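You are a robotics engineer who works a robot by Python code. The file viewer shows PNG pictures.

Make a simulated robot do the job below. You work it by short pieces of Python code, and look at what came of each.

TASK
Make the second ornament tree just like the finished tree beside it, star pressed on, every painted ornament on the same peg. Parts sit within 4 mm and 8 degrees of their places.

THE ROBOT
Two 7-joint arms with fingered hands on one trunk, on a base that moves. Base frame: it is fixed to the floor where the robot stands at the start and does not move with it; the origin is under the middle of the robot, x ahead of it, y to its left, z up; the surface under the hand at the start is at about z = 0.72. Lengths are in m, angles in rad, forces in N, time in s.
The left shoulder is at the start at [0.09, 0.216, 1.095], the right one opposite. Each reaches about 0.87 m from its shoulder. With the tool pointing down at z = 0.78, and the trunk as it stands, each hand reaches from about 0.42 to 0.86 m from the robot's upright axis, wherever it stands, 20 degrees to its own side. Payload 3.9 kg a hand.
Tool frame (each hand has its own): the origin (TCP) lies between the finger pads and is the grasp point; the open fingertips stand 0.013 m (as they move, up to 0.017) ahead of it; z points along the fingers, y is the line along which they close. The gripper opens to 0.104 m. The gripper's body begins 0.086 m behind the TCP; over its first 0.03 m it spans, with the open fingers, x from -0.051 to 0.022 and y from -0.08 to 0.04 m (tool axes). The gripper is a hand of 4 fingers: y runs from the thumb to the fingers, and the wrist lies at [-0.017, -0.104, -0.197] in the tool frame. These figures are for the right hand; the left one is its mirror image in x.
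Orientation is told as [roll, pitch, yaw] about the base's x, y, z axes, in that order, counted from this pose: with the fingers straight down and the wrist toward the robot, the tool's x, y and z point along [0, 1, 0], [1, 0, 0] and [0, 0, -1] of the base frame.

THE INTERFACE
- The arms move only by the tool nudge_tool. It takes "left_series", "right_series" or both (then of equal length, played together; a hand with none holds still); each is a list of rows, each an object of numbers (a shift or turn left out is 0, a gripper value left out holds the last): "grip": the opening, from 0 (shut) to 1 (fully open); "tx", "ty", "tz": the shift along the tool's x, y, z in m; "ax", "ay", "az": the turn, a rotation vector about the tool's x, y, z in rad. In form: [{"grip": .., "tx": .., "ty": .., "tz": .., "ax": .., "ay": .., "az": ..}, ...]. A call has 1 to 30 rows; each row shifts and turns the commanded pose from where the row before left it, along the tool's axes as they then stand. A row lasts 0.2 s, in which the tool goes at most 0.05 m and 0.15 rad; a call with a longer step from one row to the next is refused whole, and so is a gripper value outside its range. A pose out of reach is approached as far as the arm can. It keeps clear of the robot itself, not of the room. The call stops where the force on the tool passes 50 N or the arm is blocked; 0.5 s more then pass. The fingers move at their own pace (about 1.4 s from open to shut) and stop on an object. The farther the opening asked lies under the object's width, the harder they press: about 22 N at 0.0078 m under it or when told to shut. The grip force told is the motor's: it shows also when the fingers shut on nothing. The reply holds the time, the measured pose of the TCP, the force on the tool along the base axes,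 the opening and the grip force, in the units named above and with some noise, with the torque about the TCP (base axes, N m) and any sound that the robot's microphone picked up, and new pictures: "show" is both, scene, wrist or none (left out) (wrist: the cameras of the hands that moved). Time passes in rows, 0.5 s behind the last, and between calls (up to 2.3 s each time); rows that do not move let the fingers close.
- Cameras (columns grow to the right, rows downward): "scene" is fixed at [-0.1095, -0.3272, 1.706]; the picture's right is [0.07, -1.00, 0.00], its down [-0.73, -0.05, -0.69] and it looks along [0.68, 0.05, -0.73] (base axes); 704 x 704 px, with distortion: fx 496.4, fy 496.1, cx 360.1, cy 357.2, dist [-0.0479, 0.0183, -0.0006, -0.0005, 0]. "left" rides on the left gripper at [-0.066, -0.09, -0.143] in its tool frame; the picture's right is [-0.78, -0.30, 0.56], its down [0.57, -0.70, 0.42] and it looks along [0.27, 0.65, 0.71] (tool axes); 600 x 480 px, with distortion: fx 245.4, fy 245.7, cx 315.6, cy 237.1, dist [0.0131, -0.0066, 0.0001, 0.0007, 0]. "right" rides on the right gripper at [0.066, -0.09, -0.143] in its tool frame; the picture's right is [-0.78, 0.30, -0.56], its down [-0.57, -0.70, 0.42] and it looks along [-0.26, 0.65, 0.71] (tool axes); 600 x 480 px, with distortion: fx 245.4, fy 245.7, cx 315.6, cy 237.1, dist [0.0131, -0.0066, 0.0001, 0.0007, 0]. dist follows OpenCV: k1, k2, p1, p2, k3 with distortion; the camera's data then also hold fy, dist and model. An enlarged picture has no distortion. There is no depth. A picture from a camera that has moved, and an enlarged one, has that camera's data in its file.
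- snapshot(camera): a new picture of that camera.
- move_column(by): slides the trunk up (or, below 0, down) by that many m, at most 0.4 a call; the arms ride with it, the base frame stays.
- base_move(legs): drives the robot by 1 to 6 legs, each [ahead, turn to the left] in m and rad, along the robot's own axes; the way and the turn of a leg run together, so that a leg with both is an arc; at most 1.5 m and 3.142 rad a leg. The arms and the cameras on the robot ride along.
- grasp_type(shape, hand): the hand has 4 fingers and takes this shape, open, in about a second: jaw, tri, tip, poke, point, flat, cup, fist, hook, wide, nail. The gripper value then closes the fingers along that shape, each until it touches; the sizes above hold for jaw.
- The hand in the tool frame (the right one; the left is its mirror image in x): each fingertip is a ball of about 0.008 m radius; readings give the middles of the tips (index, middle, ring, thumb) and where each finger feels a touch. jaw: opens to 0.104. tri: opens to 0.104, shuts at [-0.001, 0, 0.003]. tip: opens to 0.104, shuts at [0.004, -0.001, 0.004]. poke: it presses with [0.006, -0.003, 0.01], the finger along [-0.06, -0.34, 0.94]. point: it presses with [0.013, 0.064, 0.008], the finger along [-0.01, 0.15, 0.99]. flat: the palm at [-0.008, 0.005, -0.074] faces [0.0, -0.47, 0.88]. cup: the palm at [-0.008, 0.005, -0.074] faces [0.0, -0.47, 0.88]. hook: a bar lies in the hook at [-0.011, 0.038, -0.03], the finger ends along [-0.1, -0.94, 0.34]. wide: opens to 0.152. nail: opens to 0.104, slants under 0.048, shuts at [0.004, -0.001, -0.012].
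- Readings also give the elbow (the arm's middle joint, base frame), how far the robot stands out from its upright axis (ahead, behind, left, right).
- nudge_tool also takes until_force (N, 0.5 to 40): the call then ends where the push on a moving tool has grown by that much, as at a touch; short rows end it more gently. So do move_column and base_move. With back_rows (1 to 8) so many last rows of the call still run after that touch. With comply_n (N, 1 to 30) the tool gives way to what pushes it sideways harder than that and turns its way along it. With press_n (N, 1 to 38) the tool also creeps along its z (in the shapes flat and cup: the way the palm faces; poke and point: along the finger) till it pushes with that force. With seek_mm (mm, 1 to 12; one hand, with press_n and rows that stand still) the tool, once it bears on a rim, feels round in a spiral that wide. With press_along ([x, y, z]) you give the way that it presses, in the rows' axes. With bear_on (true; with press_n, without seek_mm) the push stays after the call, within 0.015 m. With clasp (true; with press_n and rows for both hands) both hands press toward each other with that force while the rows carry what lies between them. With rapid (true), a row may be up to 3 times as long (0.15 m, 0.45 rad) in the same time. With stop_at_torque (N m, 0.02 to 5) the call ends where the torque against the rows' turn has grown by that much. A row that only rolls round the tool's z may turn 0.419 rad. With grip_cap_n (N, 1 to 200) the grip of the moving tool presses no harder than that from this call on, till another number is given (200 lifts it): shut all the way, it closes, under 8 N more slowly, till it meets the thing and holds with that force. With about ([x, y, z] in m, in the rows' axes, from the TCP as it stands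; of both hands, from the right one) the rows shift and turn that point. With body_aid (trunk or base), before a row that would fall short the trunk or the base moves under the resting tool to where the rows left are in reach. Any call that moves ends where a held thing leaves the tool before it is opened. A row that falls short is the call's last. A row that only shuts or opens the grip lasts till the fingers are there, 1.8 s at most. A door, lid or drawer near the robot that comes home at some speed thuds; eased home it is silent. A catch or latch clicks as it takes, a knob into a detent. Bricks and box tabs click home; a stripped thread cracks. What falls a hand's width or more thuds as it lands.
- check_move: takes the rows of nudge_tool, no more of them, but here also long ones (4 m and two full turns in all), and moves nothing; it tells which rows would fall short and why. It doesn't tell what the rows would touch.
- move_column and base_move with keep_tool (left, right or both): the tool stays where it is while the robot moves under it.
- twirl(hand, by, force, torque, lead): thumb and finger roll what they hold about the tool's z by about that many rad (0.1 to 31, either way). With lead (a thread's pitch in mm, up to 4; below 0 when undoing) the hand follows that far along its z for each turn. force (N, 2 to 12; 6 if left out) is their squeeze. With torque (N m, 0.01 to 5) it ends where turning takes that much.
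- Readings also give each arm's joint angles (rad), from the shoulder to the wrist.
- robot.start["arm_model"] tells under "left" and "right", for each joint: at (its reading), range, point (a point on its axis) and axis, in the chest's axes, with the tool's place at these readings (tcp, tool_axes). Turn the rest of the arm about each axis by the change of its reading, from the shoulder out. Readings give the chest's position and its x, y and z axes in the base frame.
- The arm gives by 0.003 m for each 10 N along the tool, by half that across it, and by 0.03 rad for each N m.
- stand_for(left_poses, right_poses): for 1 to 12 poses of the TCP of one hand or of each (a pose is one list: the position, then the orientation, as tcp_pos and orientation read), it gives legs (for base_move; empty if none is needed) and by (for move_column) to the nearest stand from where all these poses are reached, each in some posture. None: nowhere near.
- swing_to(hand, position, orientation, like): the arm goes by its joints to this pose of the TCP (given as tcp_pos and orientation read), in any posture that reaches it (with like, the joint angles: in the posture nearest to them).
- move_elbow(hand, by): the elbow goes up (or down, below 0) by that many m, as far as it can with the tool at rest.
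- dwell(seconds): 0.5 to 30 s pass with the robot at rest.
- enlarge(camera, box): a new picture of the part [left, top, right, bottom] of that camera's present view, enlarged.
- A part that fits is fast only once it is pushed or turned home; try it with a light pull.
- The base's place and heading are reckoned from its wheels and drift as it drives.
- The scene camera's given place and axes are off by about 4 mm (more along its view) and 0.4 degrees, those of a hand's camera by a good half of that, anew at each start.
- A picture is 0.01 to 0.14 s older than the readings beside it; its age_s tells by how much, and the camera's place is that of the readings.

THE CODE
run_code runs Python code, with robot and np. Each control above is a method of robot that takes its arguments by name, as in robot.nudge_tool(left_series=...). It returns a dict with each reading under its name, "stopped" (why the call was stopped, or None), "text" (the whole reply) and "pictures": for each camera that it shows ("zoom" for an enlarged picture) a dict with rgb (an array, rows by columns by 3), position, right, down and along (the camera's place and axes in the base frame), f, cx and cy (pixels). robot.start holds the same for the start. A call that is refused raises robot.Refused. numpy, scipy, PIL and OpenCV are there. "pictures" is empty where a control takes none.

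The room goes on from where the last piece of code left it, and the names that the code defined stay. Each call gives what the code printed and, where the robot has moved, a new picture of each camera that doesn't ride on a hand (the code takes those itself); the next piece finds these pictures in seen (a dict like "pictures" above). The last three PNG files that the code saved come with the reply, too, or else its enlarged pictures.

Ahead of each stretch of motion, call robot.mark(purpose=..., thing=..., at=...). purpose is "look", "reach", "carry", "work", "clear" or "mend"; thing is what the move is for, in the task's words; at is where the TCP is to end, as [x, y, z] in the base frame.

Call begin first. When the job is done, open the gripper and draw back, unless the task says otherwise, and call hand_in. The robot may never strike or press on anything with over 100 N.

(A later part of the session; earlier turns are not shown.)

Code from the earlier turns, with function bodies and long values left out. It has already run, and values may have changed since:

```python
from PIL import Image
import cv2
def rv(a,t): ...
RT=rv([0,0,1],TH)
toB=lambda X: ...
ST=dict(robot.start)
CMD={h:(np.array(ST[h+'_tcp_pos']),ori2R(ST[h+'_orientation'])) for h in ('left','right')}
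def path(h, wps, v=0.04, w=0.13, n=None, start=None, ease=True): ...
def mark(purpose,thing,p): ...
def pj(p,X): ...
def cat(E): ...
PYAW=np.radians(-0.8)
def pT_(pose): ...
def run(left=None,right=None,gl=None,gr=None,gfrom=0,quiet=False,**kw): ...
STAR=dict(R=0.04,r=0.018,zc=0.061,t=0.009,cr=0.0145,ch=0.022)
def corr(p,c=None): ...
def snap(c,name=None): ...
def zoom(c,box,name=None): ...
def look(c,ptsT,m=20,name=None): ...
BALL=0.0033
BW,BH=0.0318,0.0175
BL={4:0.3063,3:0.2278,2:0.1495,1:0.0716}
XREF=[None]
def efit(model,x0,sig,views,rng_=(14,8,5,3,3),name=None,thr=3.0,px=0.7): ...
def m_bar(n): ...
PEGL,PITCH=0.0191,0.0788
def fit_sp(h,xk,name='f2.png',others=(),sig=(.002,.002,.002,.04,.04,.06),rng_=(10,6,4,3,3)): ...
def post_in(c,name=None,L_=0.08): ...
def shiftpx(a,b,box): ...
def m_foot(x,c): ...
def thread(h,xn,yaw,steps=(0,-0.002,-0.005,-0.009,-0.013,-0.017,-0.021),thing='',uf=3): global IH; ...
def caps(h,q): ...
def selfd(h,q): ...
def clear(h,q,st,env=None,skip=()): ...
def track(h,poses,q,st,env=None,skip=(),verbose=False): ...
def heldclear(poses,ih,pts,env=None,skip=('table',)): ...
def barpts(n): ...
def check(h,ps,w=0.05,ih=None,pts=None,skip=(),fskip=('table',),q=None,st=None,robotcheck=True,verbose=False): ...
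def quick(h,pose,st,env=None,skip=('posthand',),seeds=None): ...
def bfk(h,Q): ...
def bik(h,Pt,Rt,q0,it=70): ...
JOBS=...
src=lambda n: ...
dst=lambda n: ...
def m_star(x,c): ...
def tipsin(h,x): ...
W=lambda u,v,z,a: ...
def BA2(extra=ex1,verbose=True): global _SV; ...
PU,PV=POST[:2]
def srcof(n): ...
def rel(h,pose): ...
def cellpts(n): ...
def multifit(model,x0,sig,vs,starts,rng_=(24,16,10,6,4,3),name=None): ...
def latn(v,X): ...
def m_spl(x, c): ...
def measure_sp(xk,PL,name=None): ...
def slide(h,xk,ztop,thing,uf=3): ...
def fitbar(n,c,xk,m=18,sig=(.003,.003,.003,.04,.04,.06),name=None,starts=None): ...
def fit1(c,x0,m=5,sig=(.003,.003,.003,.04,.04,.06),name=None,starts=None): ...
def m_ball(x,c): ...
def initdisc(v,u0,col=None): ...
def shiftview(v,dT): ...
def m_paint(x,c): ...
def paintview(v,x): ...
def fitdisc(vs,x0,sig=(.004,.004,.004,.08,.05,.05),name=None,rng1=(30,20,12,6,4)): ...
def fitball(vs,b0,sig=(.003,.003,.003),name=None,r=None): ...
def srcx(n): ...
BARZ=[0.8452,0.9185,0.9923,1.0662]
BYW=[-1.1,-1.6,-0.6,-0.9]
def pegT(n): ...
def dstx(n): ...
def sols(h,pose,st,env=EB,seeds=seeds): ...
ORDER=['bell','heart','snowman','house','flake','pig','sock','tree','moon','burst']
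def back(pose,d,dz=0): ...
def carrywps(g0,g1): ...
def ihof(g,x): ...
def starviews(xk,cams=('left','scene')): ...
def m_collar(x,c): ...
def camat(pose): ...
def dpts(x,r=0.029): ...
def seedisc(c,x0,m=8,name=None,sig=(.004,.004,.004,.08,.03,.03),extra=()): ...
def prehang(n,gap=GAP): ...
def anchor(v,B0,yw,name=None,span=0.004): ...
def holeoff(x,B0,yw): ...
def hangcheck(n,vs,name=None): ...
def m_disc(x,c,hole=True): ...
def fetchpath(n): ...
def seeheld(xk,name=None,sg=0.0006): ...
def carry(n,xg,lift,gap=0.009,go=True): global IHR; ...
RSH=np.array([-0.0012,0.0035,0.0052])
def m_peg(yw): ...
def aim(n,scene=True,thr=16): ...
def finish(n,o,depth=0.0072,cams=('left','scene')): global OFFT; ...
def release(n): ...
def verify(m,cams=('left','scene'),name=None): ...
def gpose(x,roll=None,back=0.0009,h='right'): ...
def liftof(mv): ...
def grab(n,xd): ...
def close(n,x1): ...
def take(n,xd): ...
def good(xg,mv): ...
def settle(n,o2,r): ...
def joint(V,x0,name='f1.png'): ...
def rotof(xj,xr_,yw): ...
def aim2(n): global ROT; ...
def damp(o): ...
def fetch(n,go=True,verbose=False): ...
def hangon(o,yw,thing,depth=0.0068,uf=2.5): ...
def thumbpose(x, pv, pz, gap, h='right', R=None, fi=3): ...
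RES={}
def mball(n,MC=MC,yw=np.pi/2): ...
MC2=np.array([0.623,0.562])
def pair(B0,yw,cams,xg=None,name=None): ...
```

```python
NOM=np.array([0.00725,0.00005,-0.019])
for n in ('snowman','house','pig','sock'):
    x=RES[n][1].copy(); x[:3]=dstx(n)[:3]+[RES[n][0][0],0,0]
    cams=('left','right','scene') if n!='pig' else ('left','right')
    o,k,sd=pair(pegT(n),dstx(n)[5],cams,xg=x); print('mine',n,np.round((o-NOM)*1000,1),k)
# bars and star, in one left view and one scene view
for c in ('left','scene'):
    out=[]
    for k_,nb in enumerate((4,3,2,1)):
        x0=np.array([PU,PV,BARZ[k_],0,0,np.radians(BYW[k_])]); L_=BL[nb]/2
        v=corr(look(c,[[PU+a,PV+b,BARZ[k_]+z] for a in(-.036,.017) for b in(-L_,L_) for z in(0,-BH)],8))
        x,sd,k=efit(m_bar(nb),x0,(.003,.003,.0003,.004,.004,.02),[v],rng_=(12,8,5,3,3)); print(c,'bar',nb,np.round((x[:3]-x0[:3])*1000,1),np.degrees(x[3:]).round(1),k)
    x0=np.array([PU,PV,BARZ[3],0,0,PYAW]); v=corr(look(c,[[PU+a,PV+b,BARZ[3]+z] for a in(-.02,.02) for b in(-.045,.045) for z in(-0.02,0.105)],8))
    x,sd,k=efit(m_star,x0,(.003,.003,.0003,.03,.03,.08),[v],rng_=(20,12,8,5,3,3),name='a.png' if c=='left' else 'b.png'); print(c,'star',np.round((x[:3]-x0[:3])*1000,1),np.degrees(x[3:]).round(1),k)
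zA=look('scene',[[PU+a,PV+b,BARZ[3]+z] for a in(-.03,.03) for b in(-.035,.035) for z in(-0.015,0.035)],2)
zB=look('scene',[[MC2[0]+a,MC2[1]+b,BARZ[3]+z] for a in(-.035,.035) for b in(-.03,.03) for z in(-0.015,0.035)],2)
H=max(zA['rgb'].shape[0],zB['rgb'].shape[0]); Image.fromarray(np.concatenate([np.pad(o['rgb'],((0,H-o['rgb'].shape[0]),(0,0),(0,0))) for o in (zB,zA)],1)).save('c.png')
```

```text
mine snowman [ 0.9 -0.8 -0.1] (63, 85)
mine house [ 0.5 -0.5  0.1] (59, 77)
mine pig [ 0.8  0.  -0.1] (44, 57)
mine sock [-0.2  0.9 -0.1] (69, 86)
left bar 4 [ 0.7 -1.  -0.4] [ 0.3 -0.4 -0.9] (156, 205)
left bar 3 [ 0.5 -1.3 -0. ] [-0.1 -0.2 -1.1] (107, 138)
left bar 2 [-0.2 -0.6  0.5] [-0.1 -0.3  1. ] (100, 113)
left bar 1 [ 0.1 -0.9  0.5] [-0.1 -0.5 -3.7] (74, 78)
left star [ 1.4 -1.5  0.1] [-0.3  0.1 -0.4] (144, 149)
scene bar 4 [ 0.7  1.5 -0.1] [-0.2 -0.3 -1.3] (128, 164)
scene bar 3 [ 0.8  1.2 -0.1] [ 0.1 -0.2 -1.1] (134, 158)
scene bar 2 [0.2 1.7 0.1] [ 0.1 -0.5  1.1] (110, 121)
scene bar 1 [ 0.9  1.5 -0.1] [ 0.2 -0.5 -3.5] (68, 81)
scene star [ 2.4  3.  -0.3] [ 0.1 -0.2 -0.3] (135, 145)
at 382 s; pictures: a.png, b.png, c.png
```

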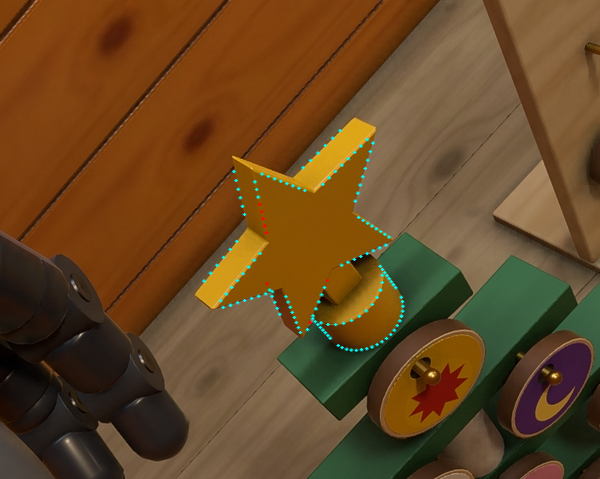

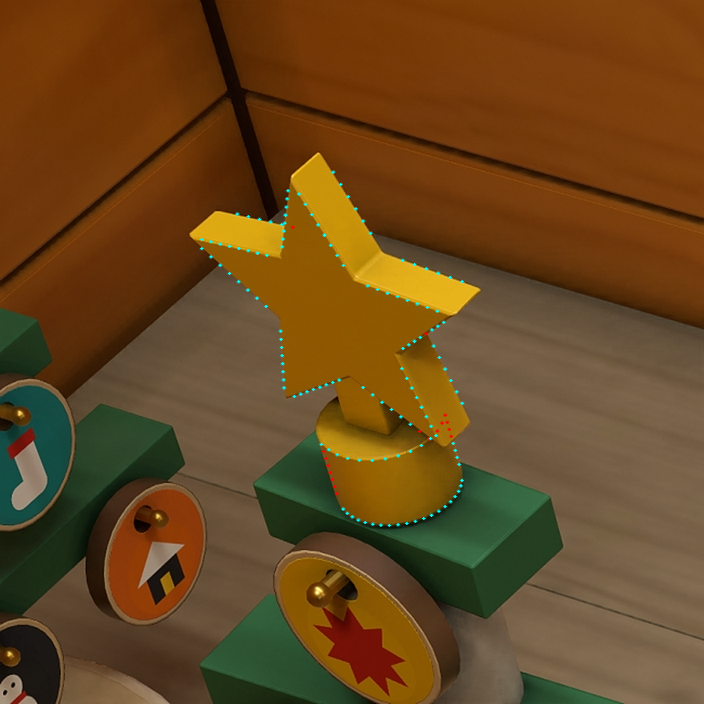

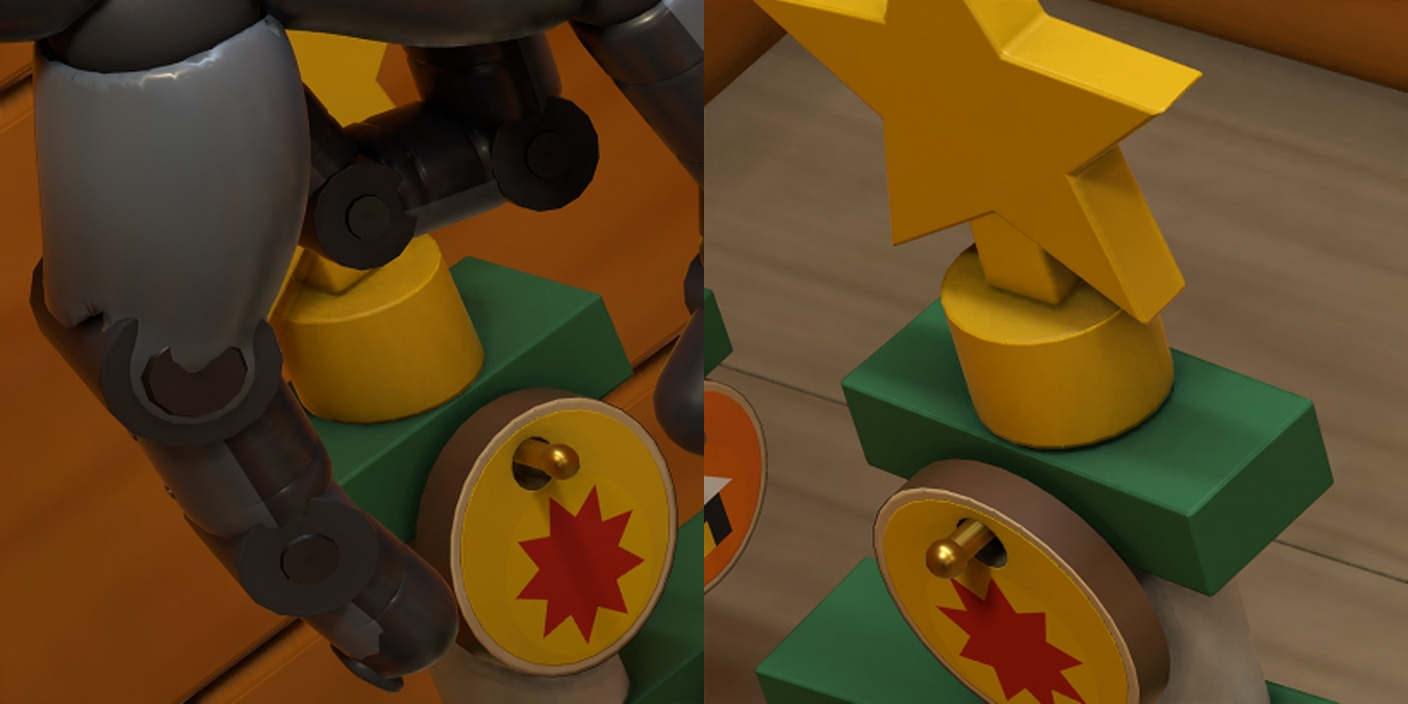

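```python
def starseat(C,yw,ywb,cams,name=None,collar=False):
    V=[]; R=rv([0,0,1],yw)
    for c in cams:
        xb0=np.array([*C,BARZ[3],0,0,ywb]); P_=np.array([*C,BARZ[3]])
        v=corr(look(c,[P_+R@[a,b,z] for a in(-.02,.02) for b in(-.045,.045) for z in(-0.022,0.035 if collar else 0.105)],8))
        xb,sd,k=efit(m_bar(1),xb0,(.003,.003,.0001,.002,.002,.03),[v],rng_=(20,12,8,5,3,3),name=name and name+'_'+c+'.png'); print('  ',c,'bar',np.round((xb[:3]-xb0[:3])*1000,1),np.degrees(xb[5]).round(1),k)
        V.append(shiftview(v,xb0[:3]-xb[:3]))
    if collar:
        x0=np.array([*C,BARZ[3]+0.001,0,0,yw,STAR['cr']]); x,sd,k=efit(m_collar,x0,(.001,.001,.002,.002,.002,1e-5,1e-5),V,rng_=(12,8,5,3,3),name=name)
    else:
        x0=np.array([*C,BARZ[3]+0.001,0,0,yw]); x,sd,k=efit(m_star,x0,(.001,.001,.002,.01,.01,.05),V,rng_=(12,8,5,3,3),name=name)
    print('star over bar mm',np.round((x[:3]-[*C,BARZ[3]])*1000,2),np.degrees(x[3:6]).round(1),k,np.round(sd[:3]*1000,2))
print('mine'); starseat([PU,PV],PYAW,np.radians(-3.6),('left','scene'),name='a.png'); starseat([PU,PV],PYAW,np.radians(-3.6),('left','scene'),collar=True)
print('model'); starseat(MC2,np.pi/2,np.pi/2,('left','scene'),name='b.png'); starseat(MC2,np.pi/2,np.pi/2,('left','scene'),collar=True,name='c.png')
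```

```text
mine
   left bar [ 0.6 -1.   0.1] -3.6 (67, 78)
   scene bar [ 0.7  1.4 -0. ] -3.5 (76, 82)
star over bar mm [ 0.06 -0.2   1.33] [-0.1 -0.2 -0.4] (272, 293) [0.06 0.05 0.05]
   left bar [ 0.4 -1.   0.1] -3.6 (70, 81)
   scene bar [ 0.7  1.4 -0. ] -3.4 (70, 80)
star over bar mm [-0.37 -0.21  1.86] [ 0.  -0.1 -0.8] (115, 125) [0.05 0.04 0.06]
model
   left bar [ 4.2 -1.7  0. ] 90.0 (70, 80)
   scene bar [0.9 2.3 0. ] 90.4 (39, 44)
star over bar mm [0.5  0.3  0.47] [-0.1 -0.2 90.9] (115, 147) [0.2  0.21 0.21]
   left bar [ 4.2 -1.7  0. ] 90.0 (71, 78)
   scene bar [0.9 2.1 0. ] 90.5 (22, 33)
star over bar mm [-0.41 -0.84  1.57] [ 0.1 -0.  90. ] (60, 79) [0.22 0.24 0.24]
at 382 s; pictures: c.png_left.png, c.png_scene.png, c.png
```

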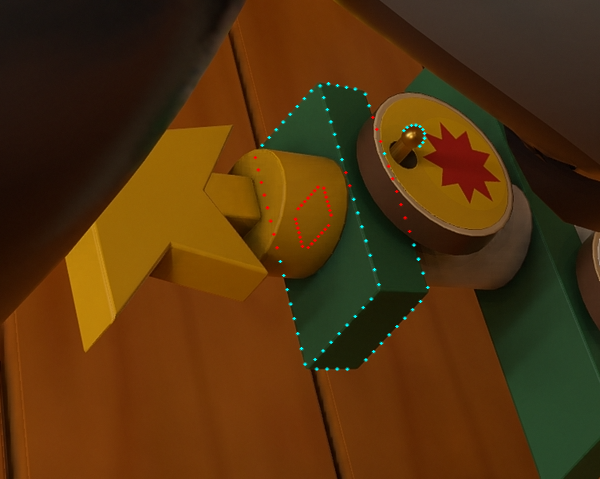

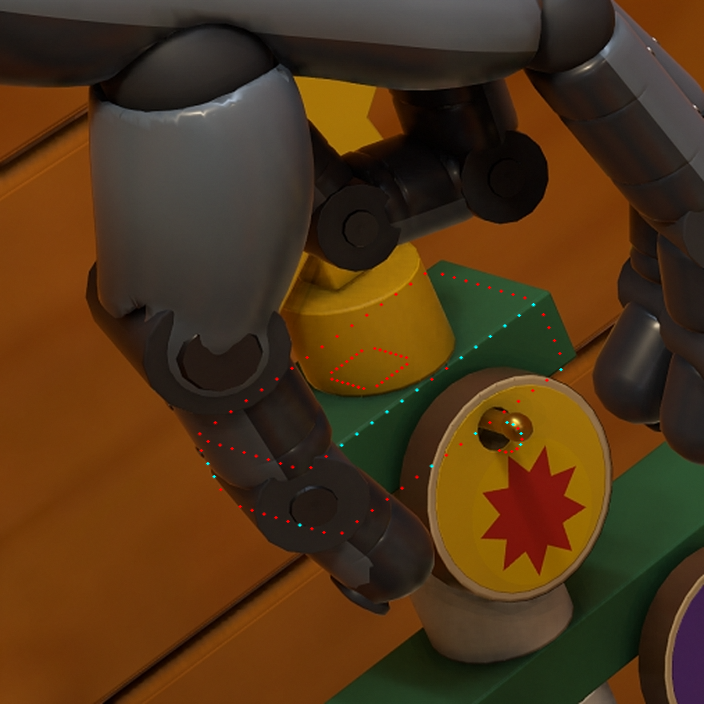

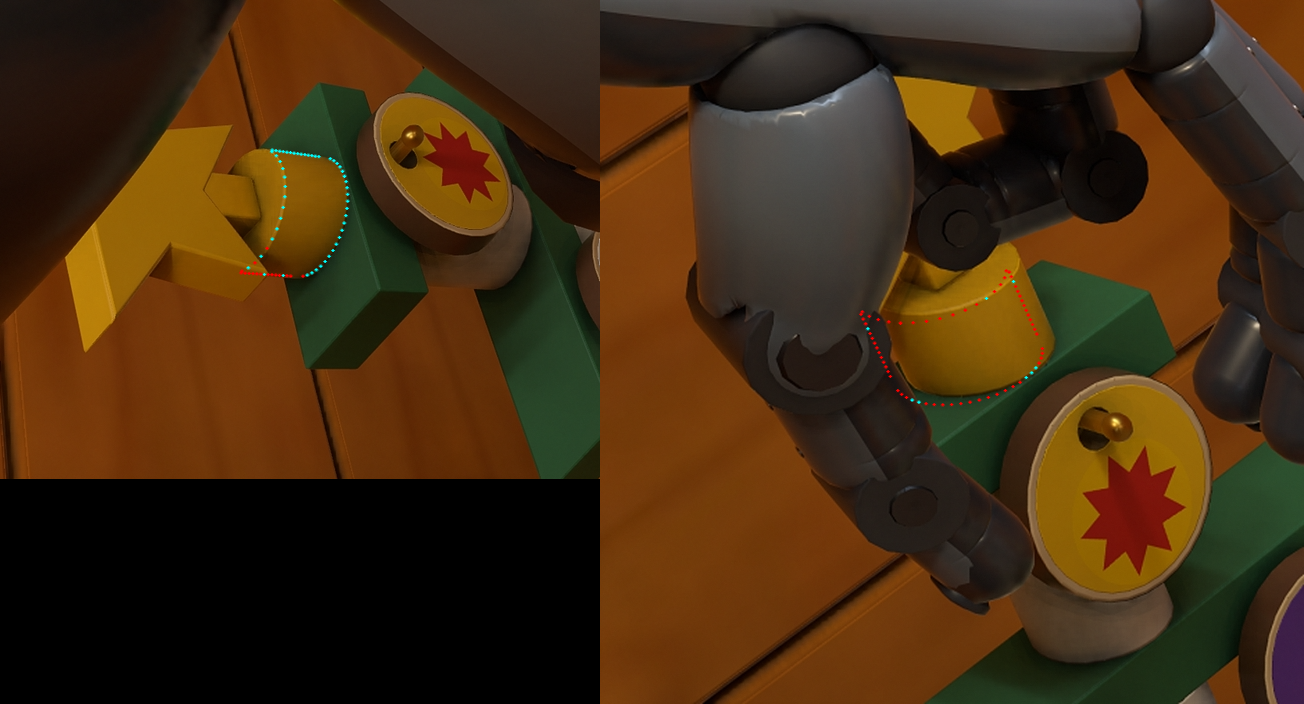

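```python
MC3=MC2+np.array([0.0055,0.001])
print('model'); starseat(MC3,np.pi/2,np.pi/2,('left',)); starseat(MC3,np.pi/2,np.pi/2,('left','scene'),name='b.png'); starseat(MC3,np.pi/2,np.pi/2,('left','scene'),collar=True,name='c.png')
```

```text
model
   left bar [-1.3 -2.7  0. ] 90.0 (70, 78)
star over bar mm [-0.06 -0.15  1.  ] [ 0.1 -0.2 91. ] (98, 103) [0.34 0.35 0.38]
   left bar [-1.3 -2.7  0. ] 90.0 (71, 78)
   scene bar [-0.5  1.5  0. ] 90.0 (45, 52)
star over bar mm [ 0.05 -0.03  0.88] [ 0.1 -0.2 90.8] (153, 168) [0.16 0.19 0.17]
   left bar [-1.4 -2.8  0. ] 90.0 (73, 79)
   scene bar [-0.4  1.5  0. ] 90.1 (43, 50)
star over bar mm [-0.04 -0.34  1.03] [ 0.2 -0.1 90. ] (105, 126) [0.14 0.18 0.15]
at 382 s; pictures: c.png_left.png, c.png_scene.png, c.png
```

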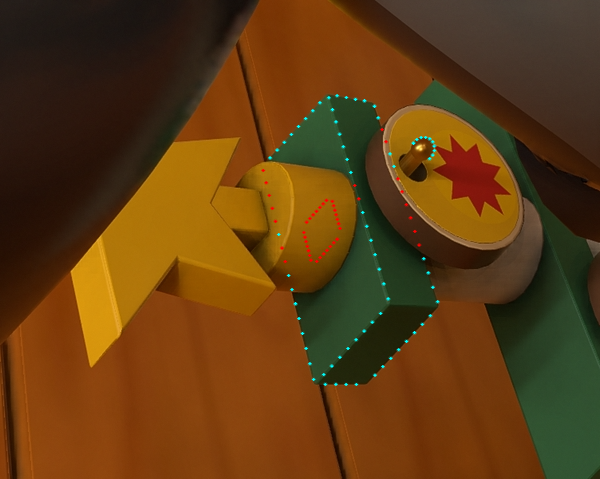

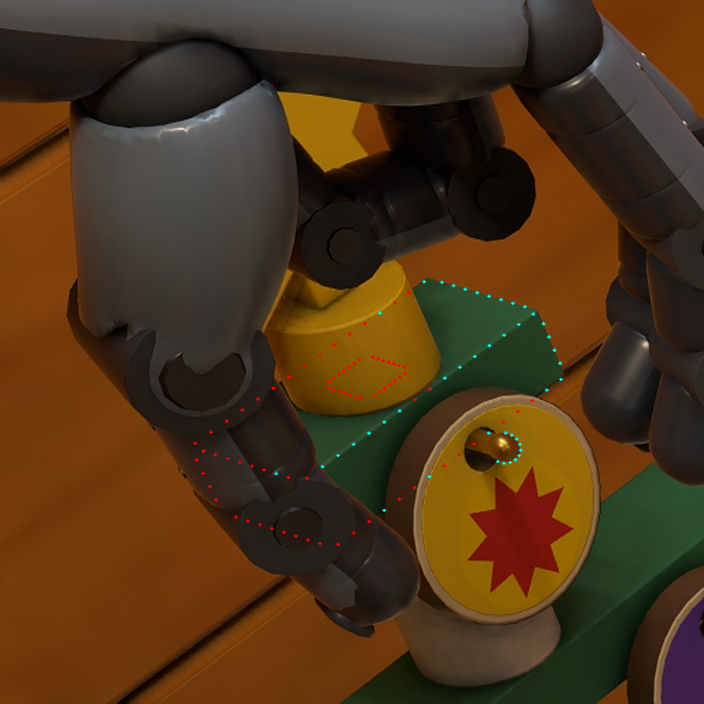

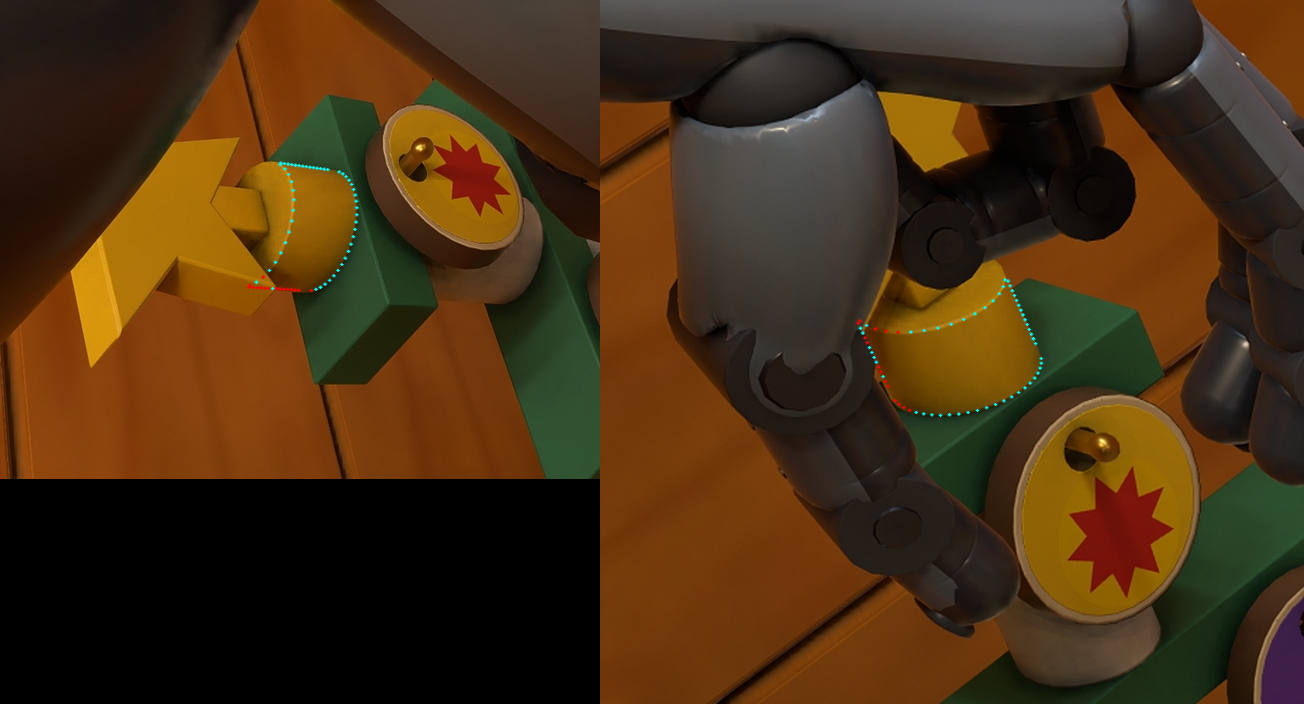

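```python
print(pT_(CMD['left'])[0], ST['left_joint angles'])
for tgt in ([0.41,0.36,1.24],[0.40,0.38,1.22],[0.42,0.35,1.26]):
    PLe=(toB(np.array(tgt)),CMD['left'][1]); psL=path('left',[PLe],v=0.025); check('left',psL,w=0.104)
PRe=(toB(np.array([0.44,0.195,1.01])),CMD['right'][1]); psR=path('right',[PRe],n=len(psL)); check('right',psR,w=0.104)
```

```text
[0.487 0.332 1.197] [1.052, 1.114, -0.428, 2.168, 1.422, -1.566, 0.572]
left 6 rows arm (0.117, 'elbow', 'walll', 4) margin 0.23 ik True end [ 0.92  1.3  -0.1   2.28  1.68 -1.64  0.56] | fingers (0.041, 'idx', 'star', 0) | held (9,) | every row is in reach
left 6 rows arm (0.115, 'elbow', 'walll', 4) margin 0.2 ik True end [ 0.75  1.35  0.01  2.31  1.7  -1.6   0.49] | fingers (0.041, 'idx', 'star', 0) | held (9,) | every row is in reach
left 6 rows arm (0.121, 'palm', 'star', 0) margin 0.29 ik True end [ 1.04  1.25 -0.17  2.23  1.68 -1.69  0.58] | fingers (0.041, 'idx', 'star', 0) | held (9,) | every row is in reach
right 6 rows arm (0.14, 'palm', 'bar1', 0) margin 0.19 ik True end [ 0.95  0.68 -1.72  2.32 -0.57 -1.64 -0.06] | fingers (0.073, 'idx', 'bar2', 0) | held (9,) | every row is in reach
at 382 s; pictures: scene
```

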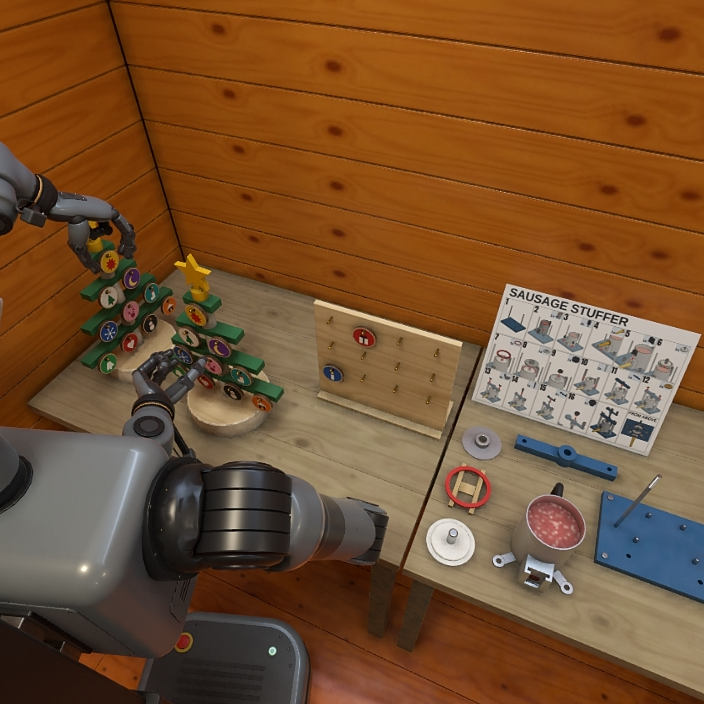

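```python
PLe=(toB(np.array([0.42,0.35,1.26])),CMD['left'][1]); psL=path('left',[PLe],v=0.025)
mark('clear','second ornament tree',PLe[0])
r=run(left=psL,right=[CMD['right']]*len(psL),gl=1.0,gr=1.0); print(r['stopped'])
for n in ORDER:
    x=RES[n][1].copy(); x[:3]=dstx(n)[:3]+[RES[n][0][0],0,0]
    try:
        xx,k,v=seedisc('right',x+np.array([-0.002,-0.0015,-0.004,0,0,0]),sig=(.003,.003,.003,.05,.03,.03)); print(n,np.degrees(xx[3:]-[0,0,PYAW]).round(1),'angle to post frame %.1f'%np.degrees(np.linalg.norm(xx[3:]-[0,0,PYAW])),k)
    except Exception as e: print(n,e)
zoom('scene',[55,195,305,445],'a.png'); look('left',[[0.555,0.2442+a,z] for a in(-0.15,0.15) for z in(0.78,0.85)]+[[0.58,0.2442,1.18]],8,'b.png'); snap('right','c.png')
```

```text
left T [0.4203 0.3481 1.2596] err mm [ 0.3 -1.9 -0.4] rot deg [0.25 0.02 0.05] F [-0.3 -0.5  0.6] w 0.0964 gf 0.1 q [ 1.05  1.25 -0.18  2.23  1.67 -1.69  0.59] chest z 1.2019
right T [0.4596 0.2005 1.0186] err mm [-0.4  0.5 -1.4] rot deg [-0.3  -0.24  0.31] F [0.4 0.  0.2] w 0.0969 gf 0.1 q [ 0.33  0.5  -1.25  2.26 -0.8  -1.28 -0.57] chest z 1.2019
None
bell [-1.8  0.2 -0. ] angle to post frame 1.8 (150, 163)
heart [ 2.6 -1.2 -3.6] angle to post frame 4.6 (145, 160)
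snowman [-4.4 -0.3  1.1] angle to post frame 4.6 (152, 163)
house [-1.5 -0.2  1.4] angle to post frame 2.1 (110, 121)
flake [ 3.4 -0.7 -1.7] angle to post frame 3.9 (147, 163)
pig [-0.  -0.2  0.6] angle to post frame 0.6 (146, 156)
sock [ 2.6  0.1 -0.1] angle to post frame 2.6 (141, 160)
tree [-0.4 -0.1  0.7] angle to post frame 0.8 (153, 163)
moon [0.6 0.9 3.1] angle to post frame 3.2 (135, 161)
burst [ 0.9 -0.1 -1.9] angle to post frame 2.1 (133, 140)
at 396 s; pictures: scene, a.png, b.png, c.png
```

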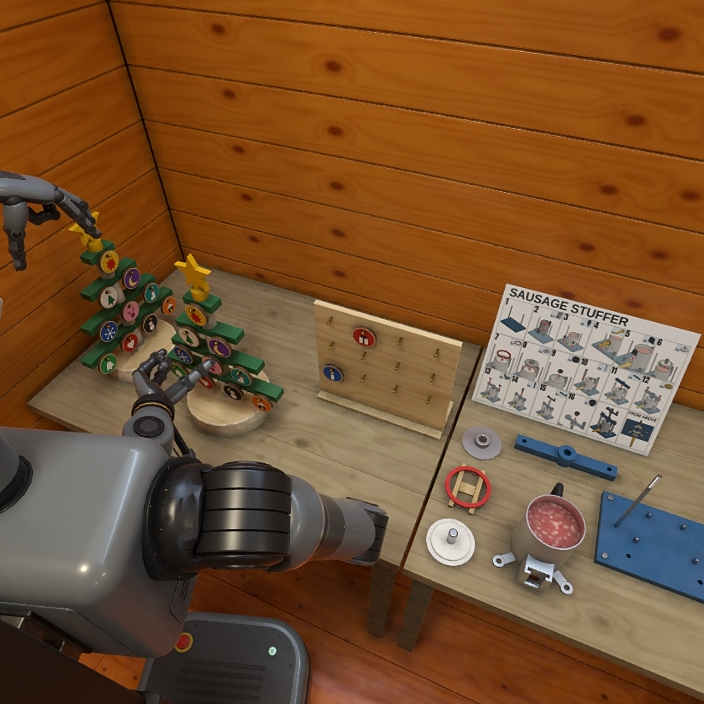

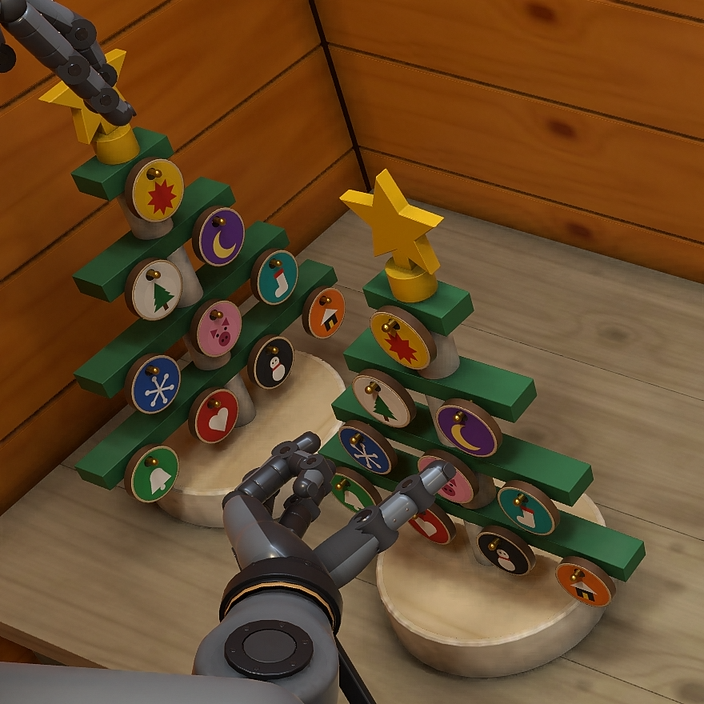

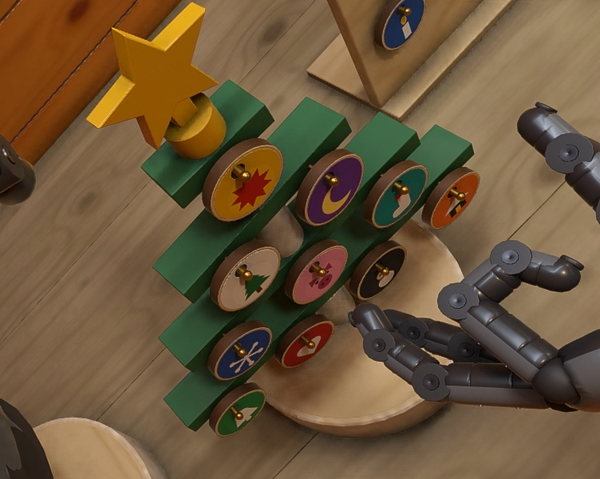

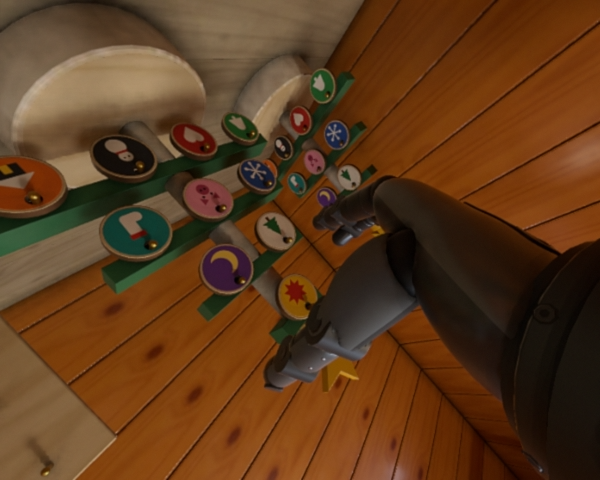

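Request:
hand_in()

```text
Handed in.
```

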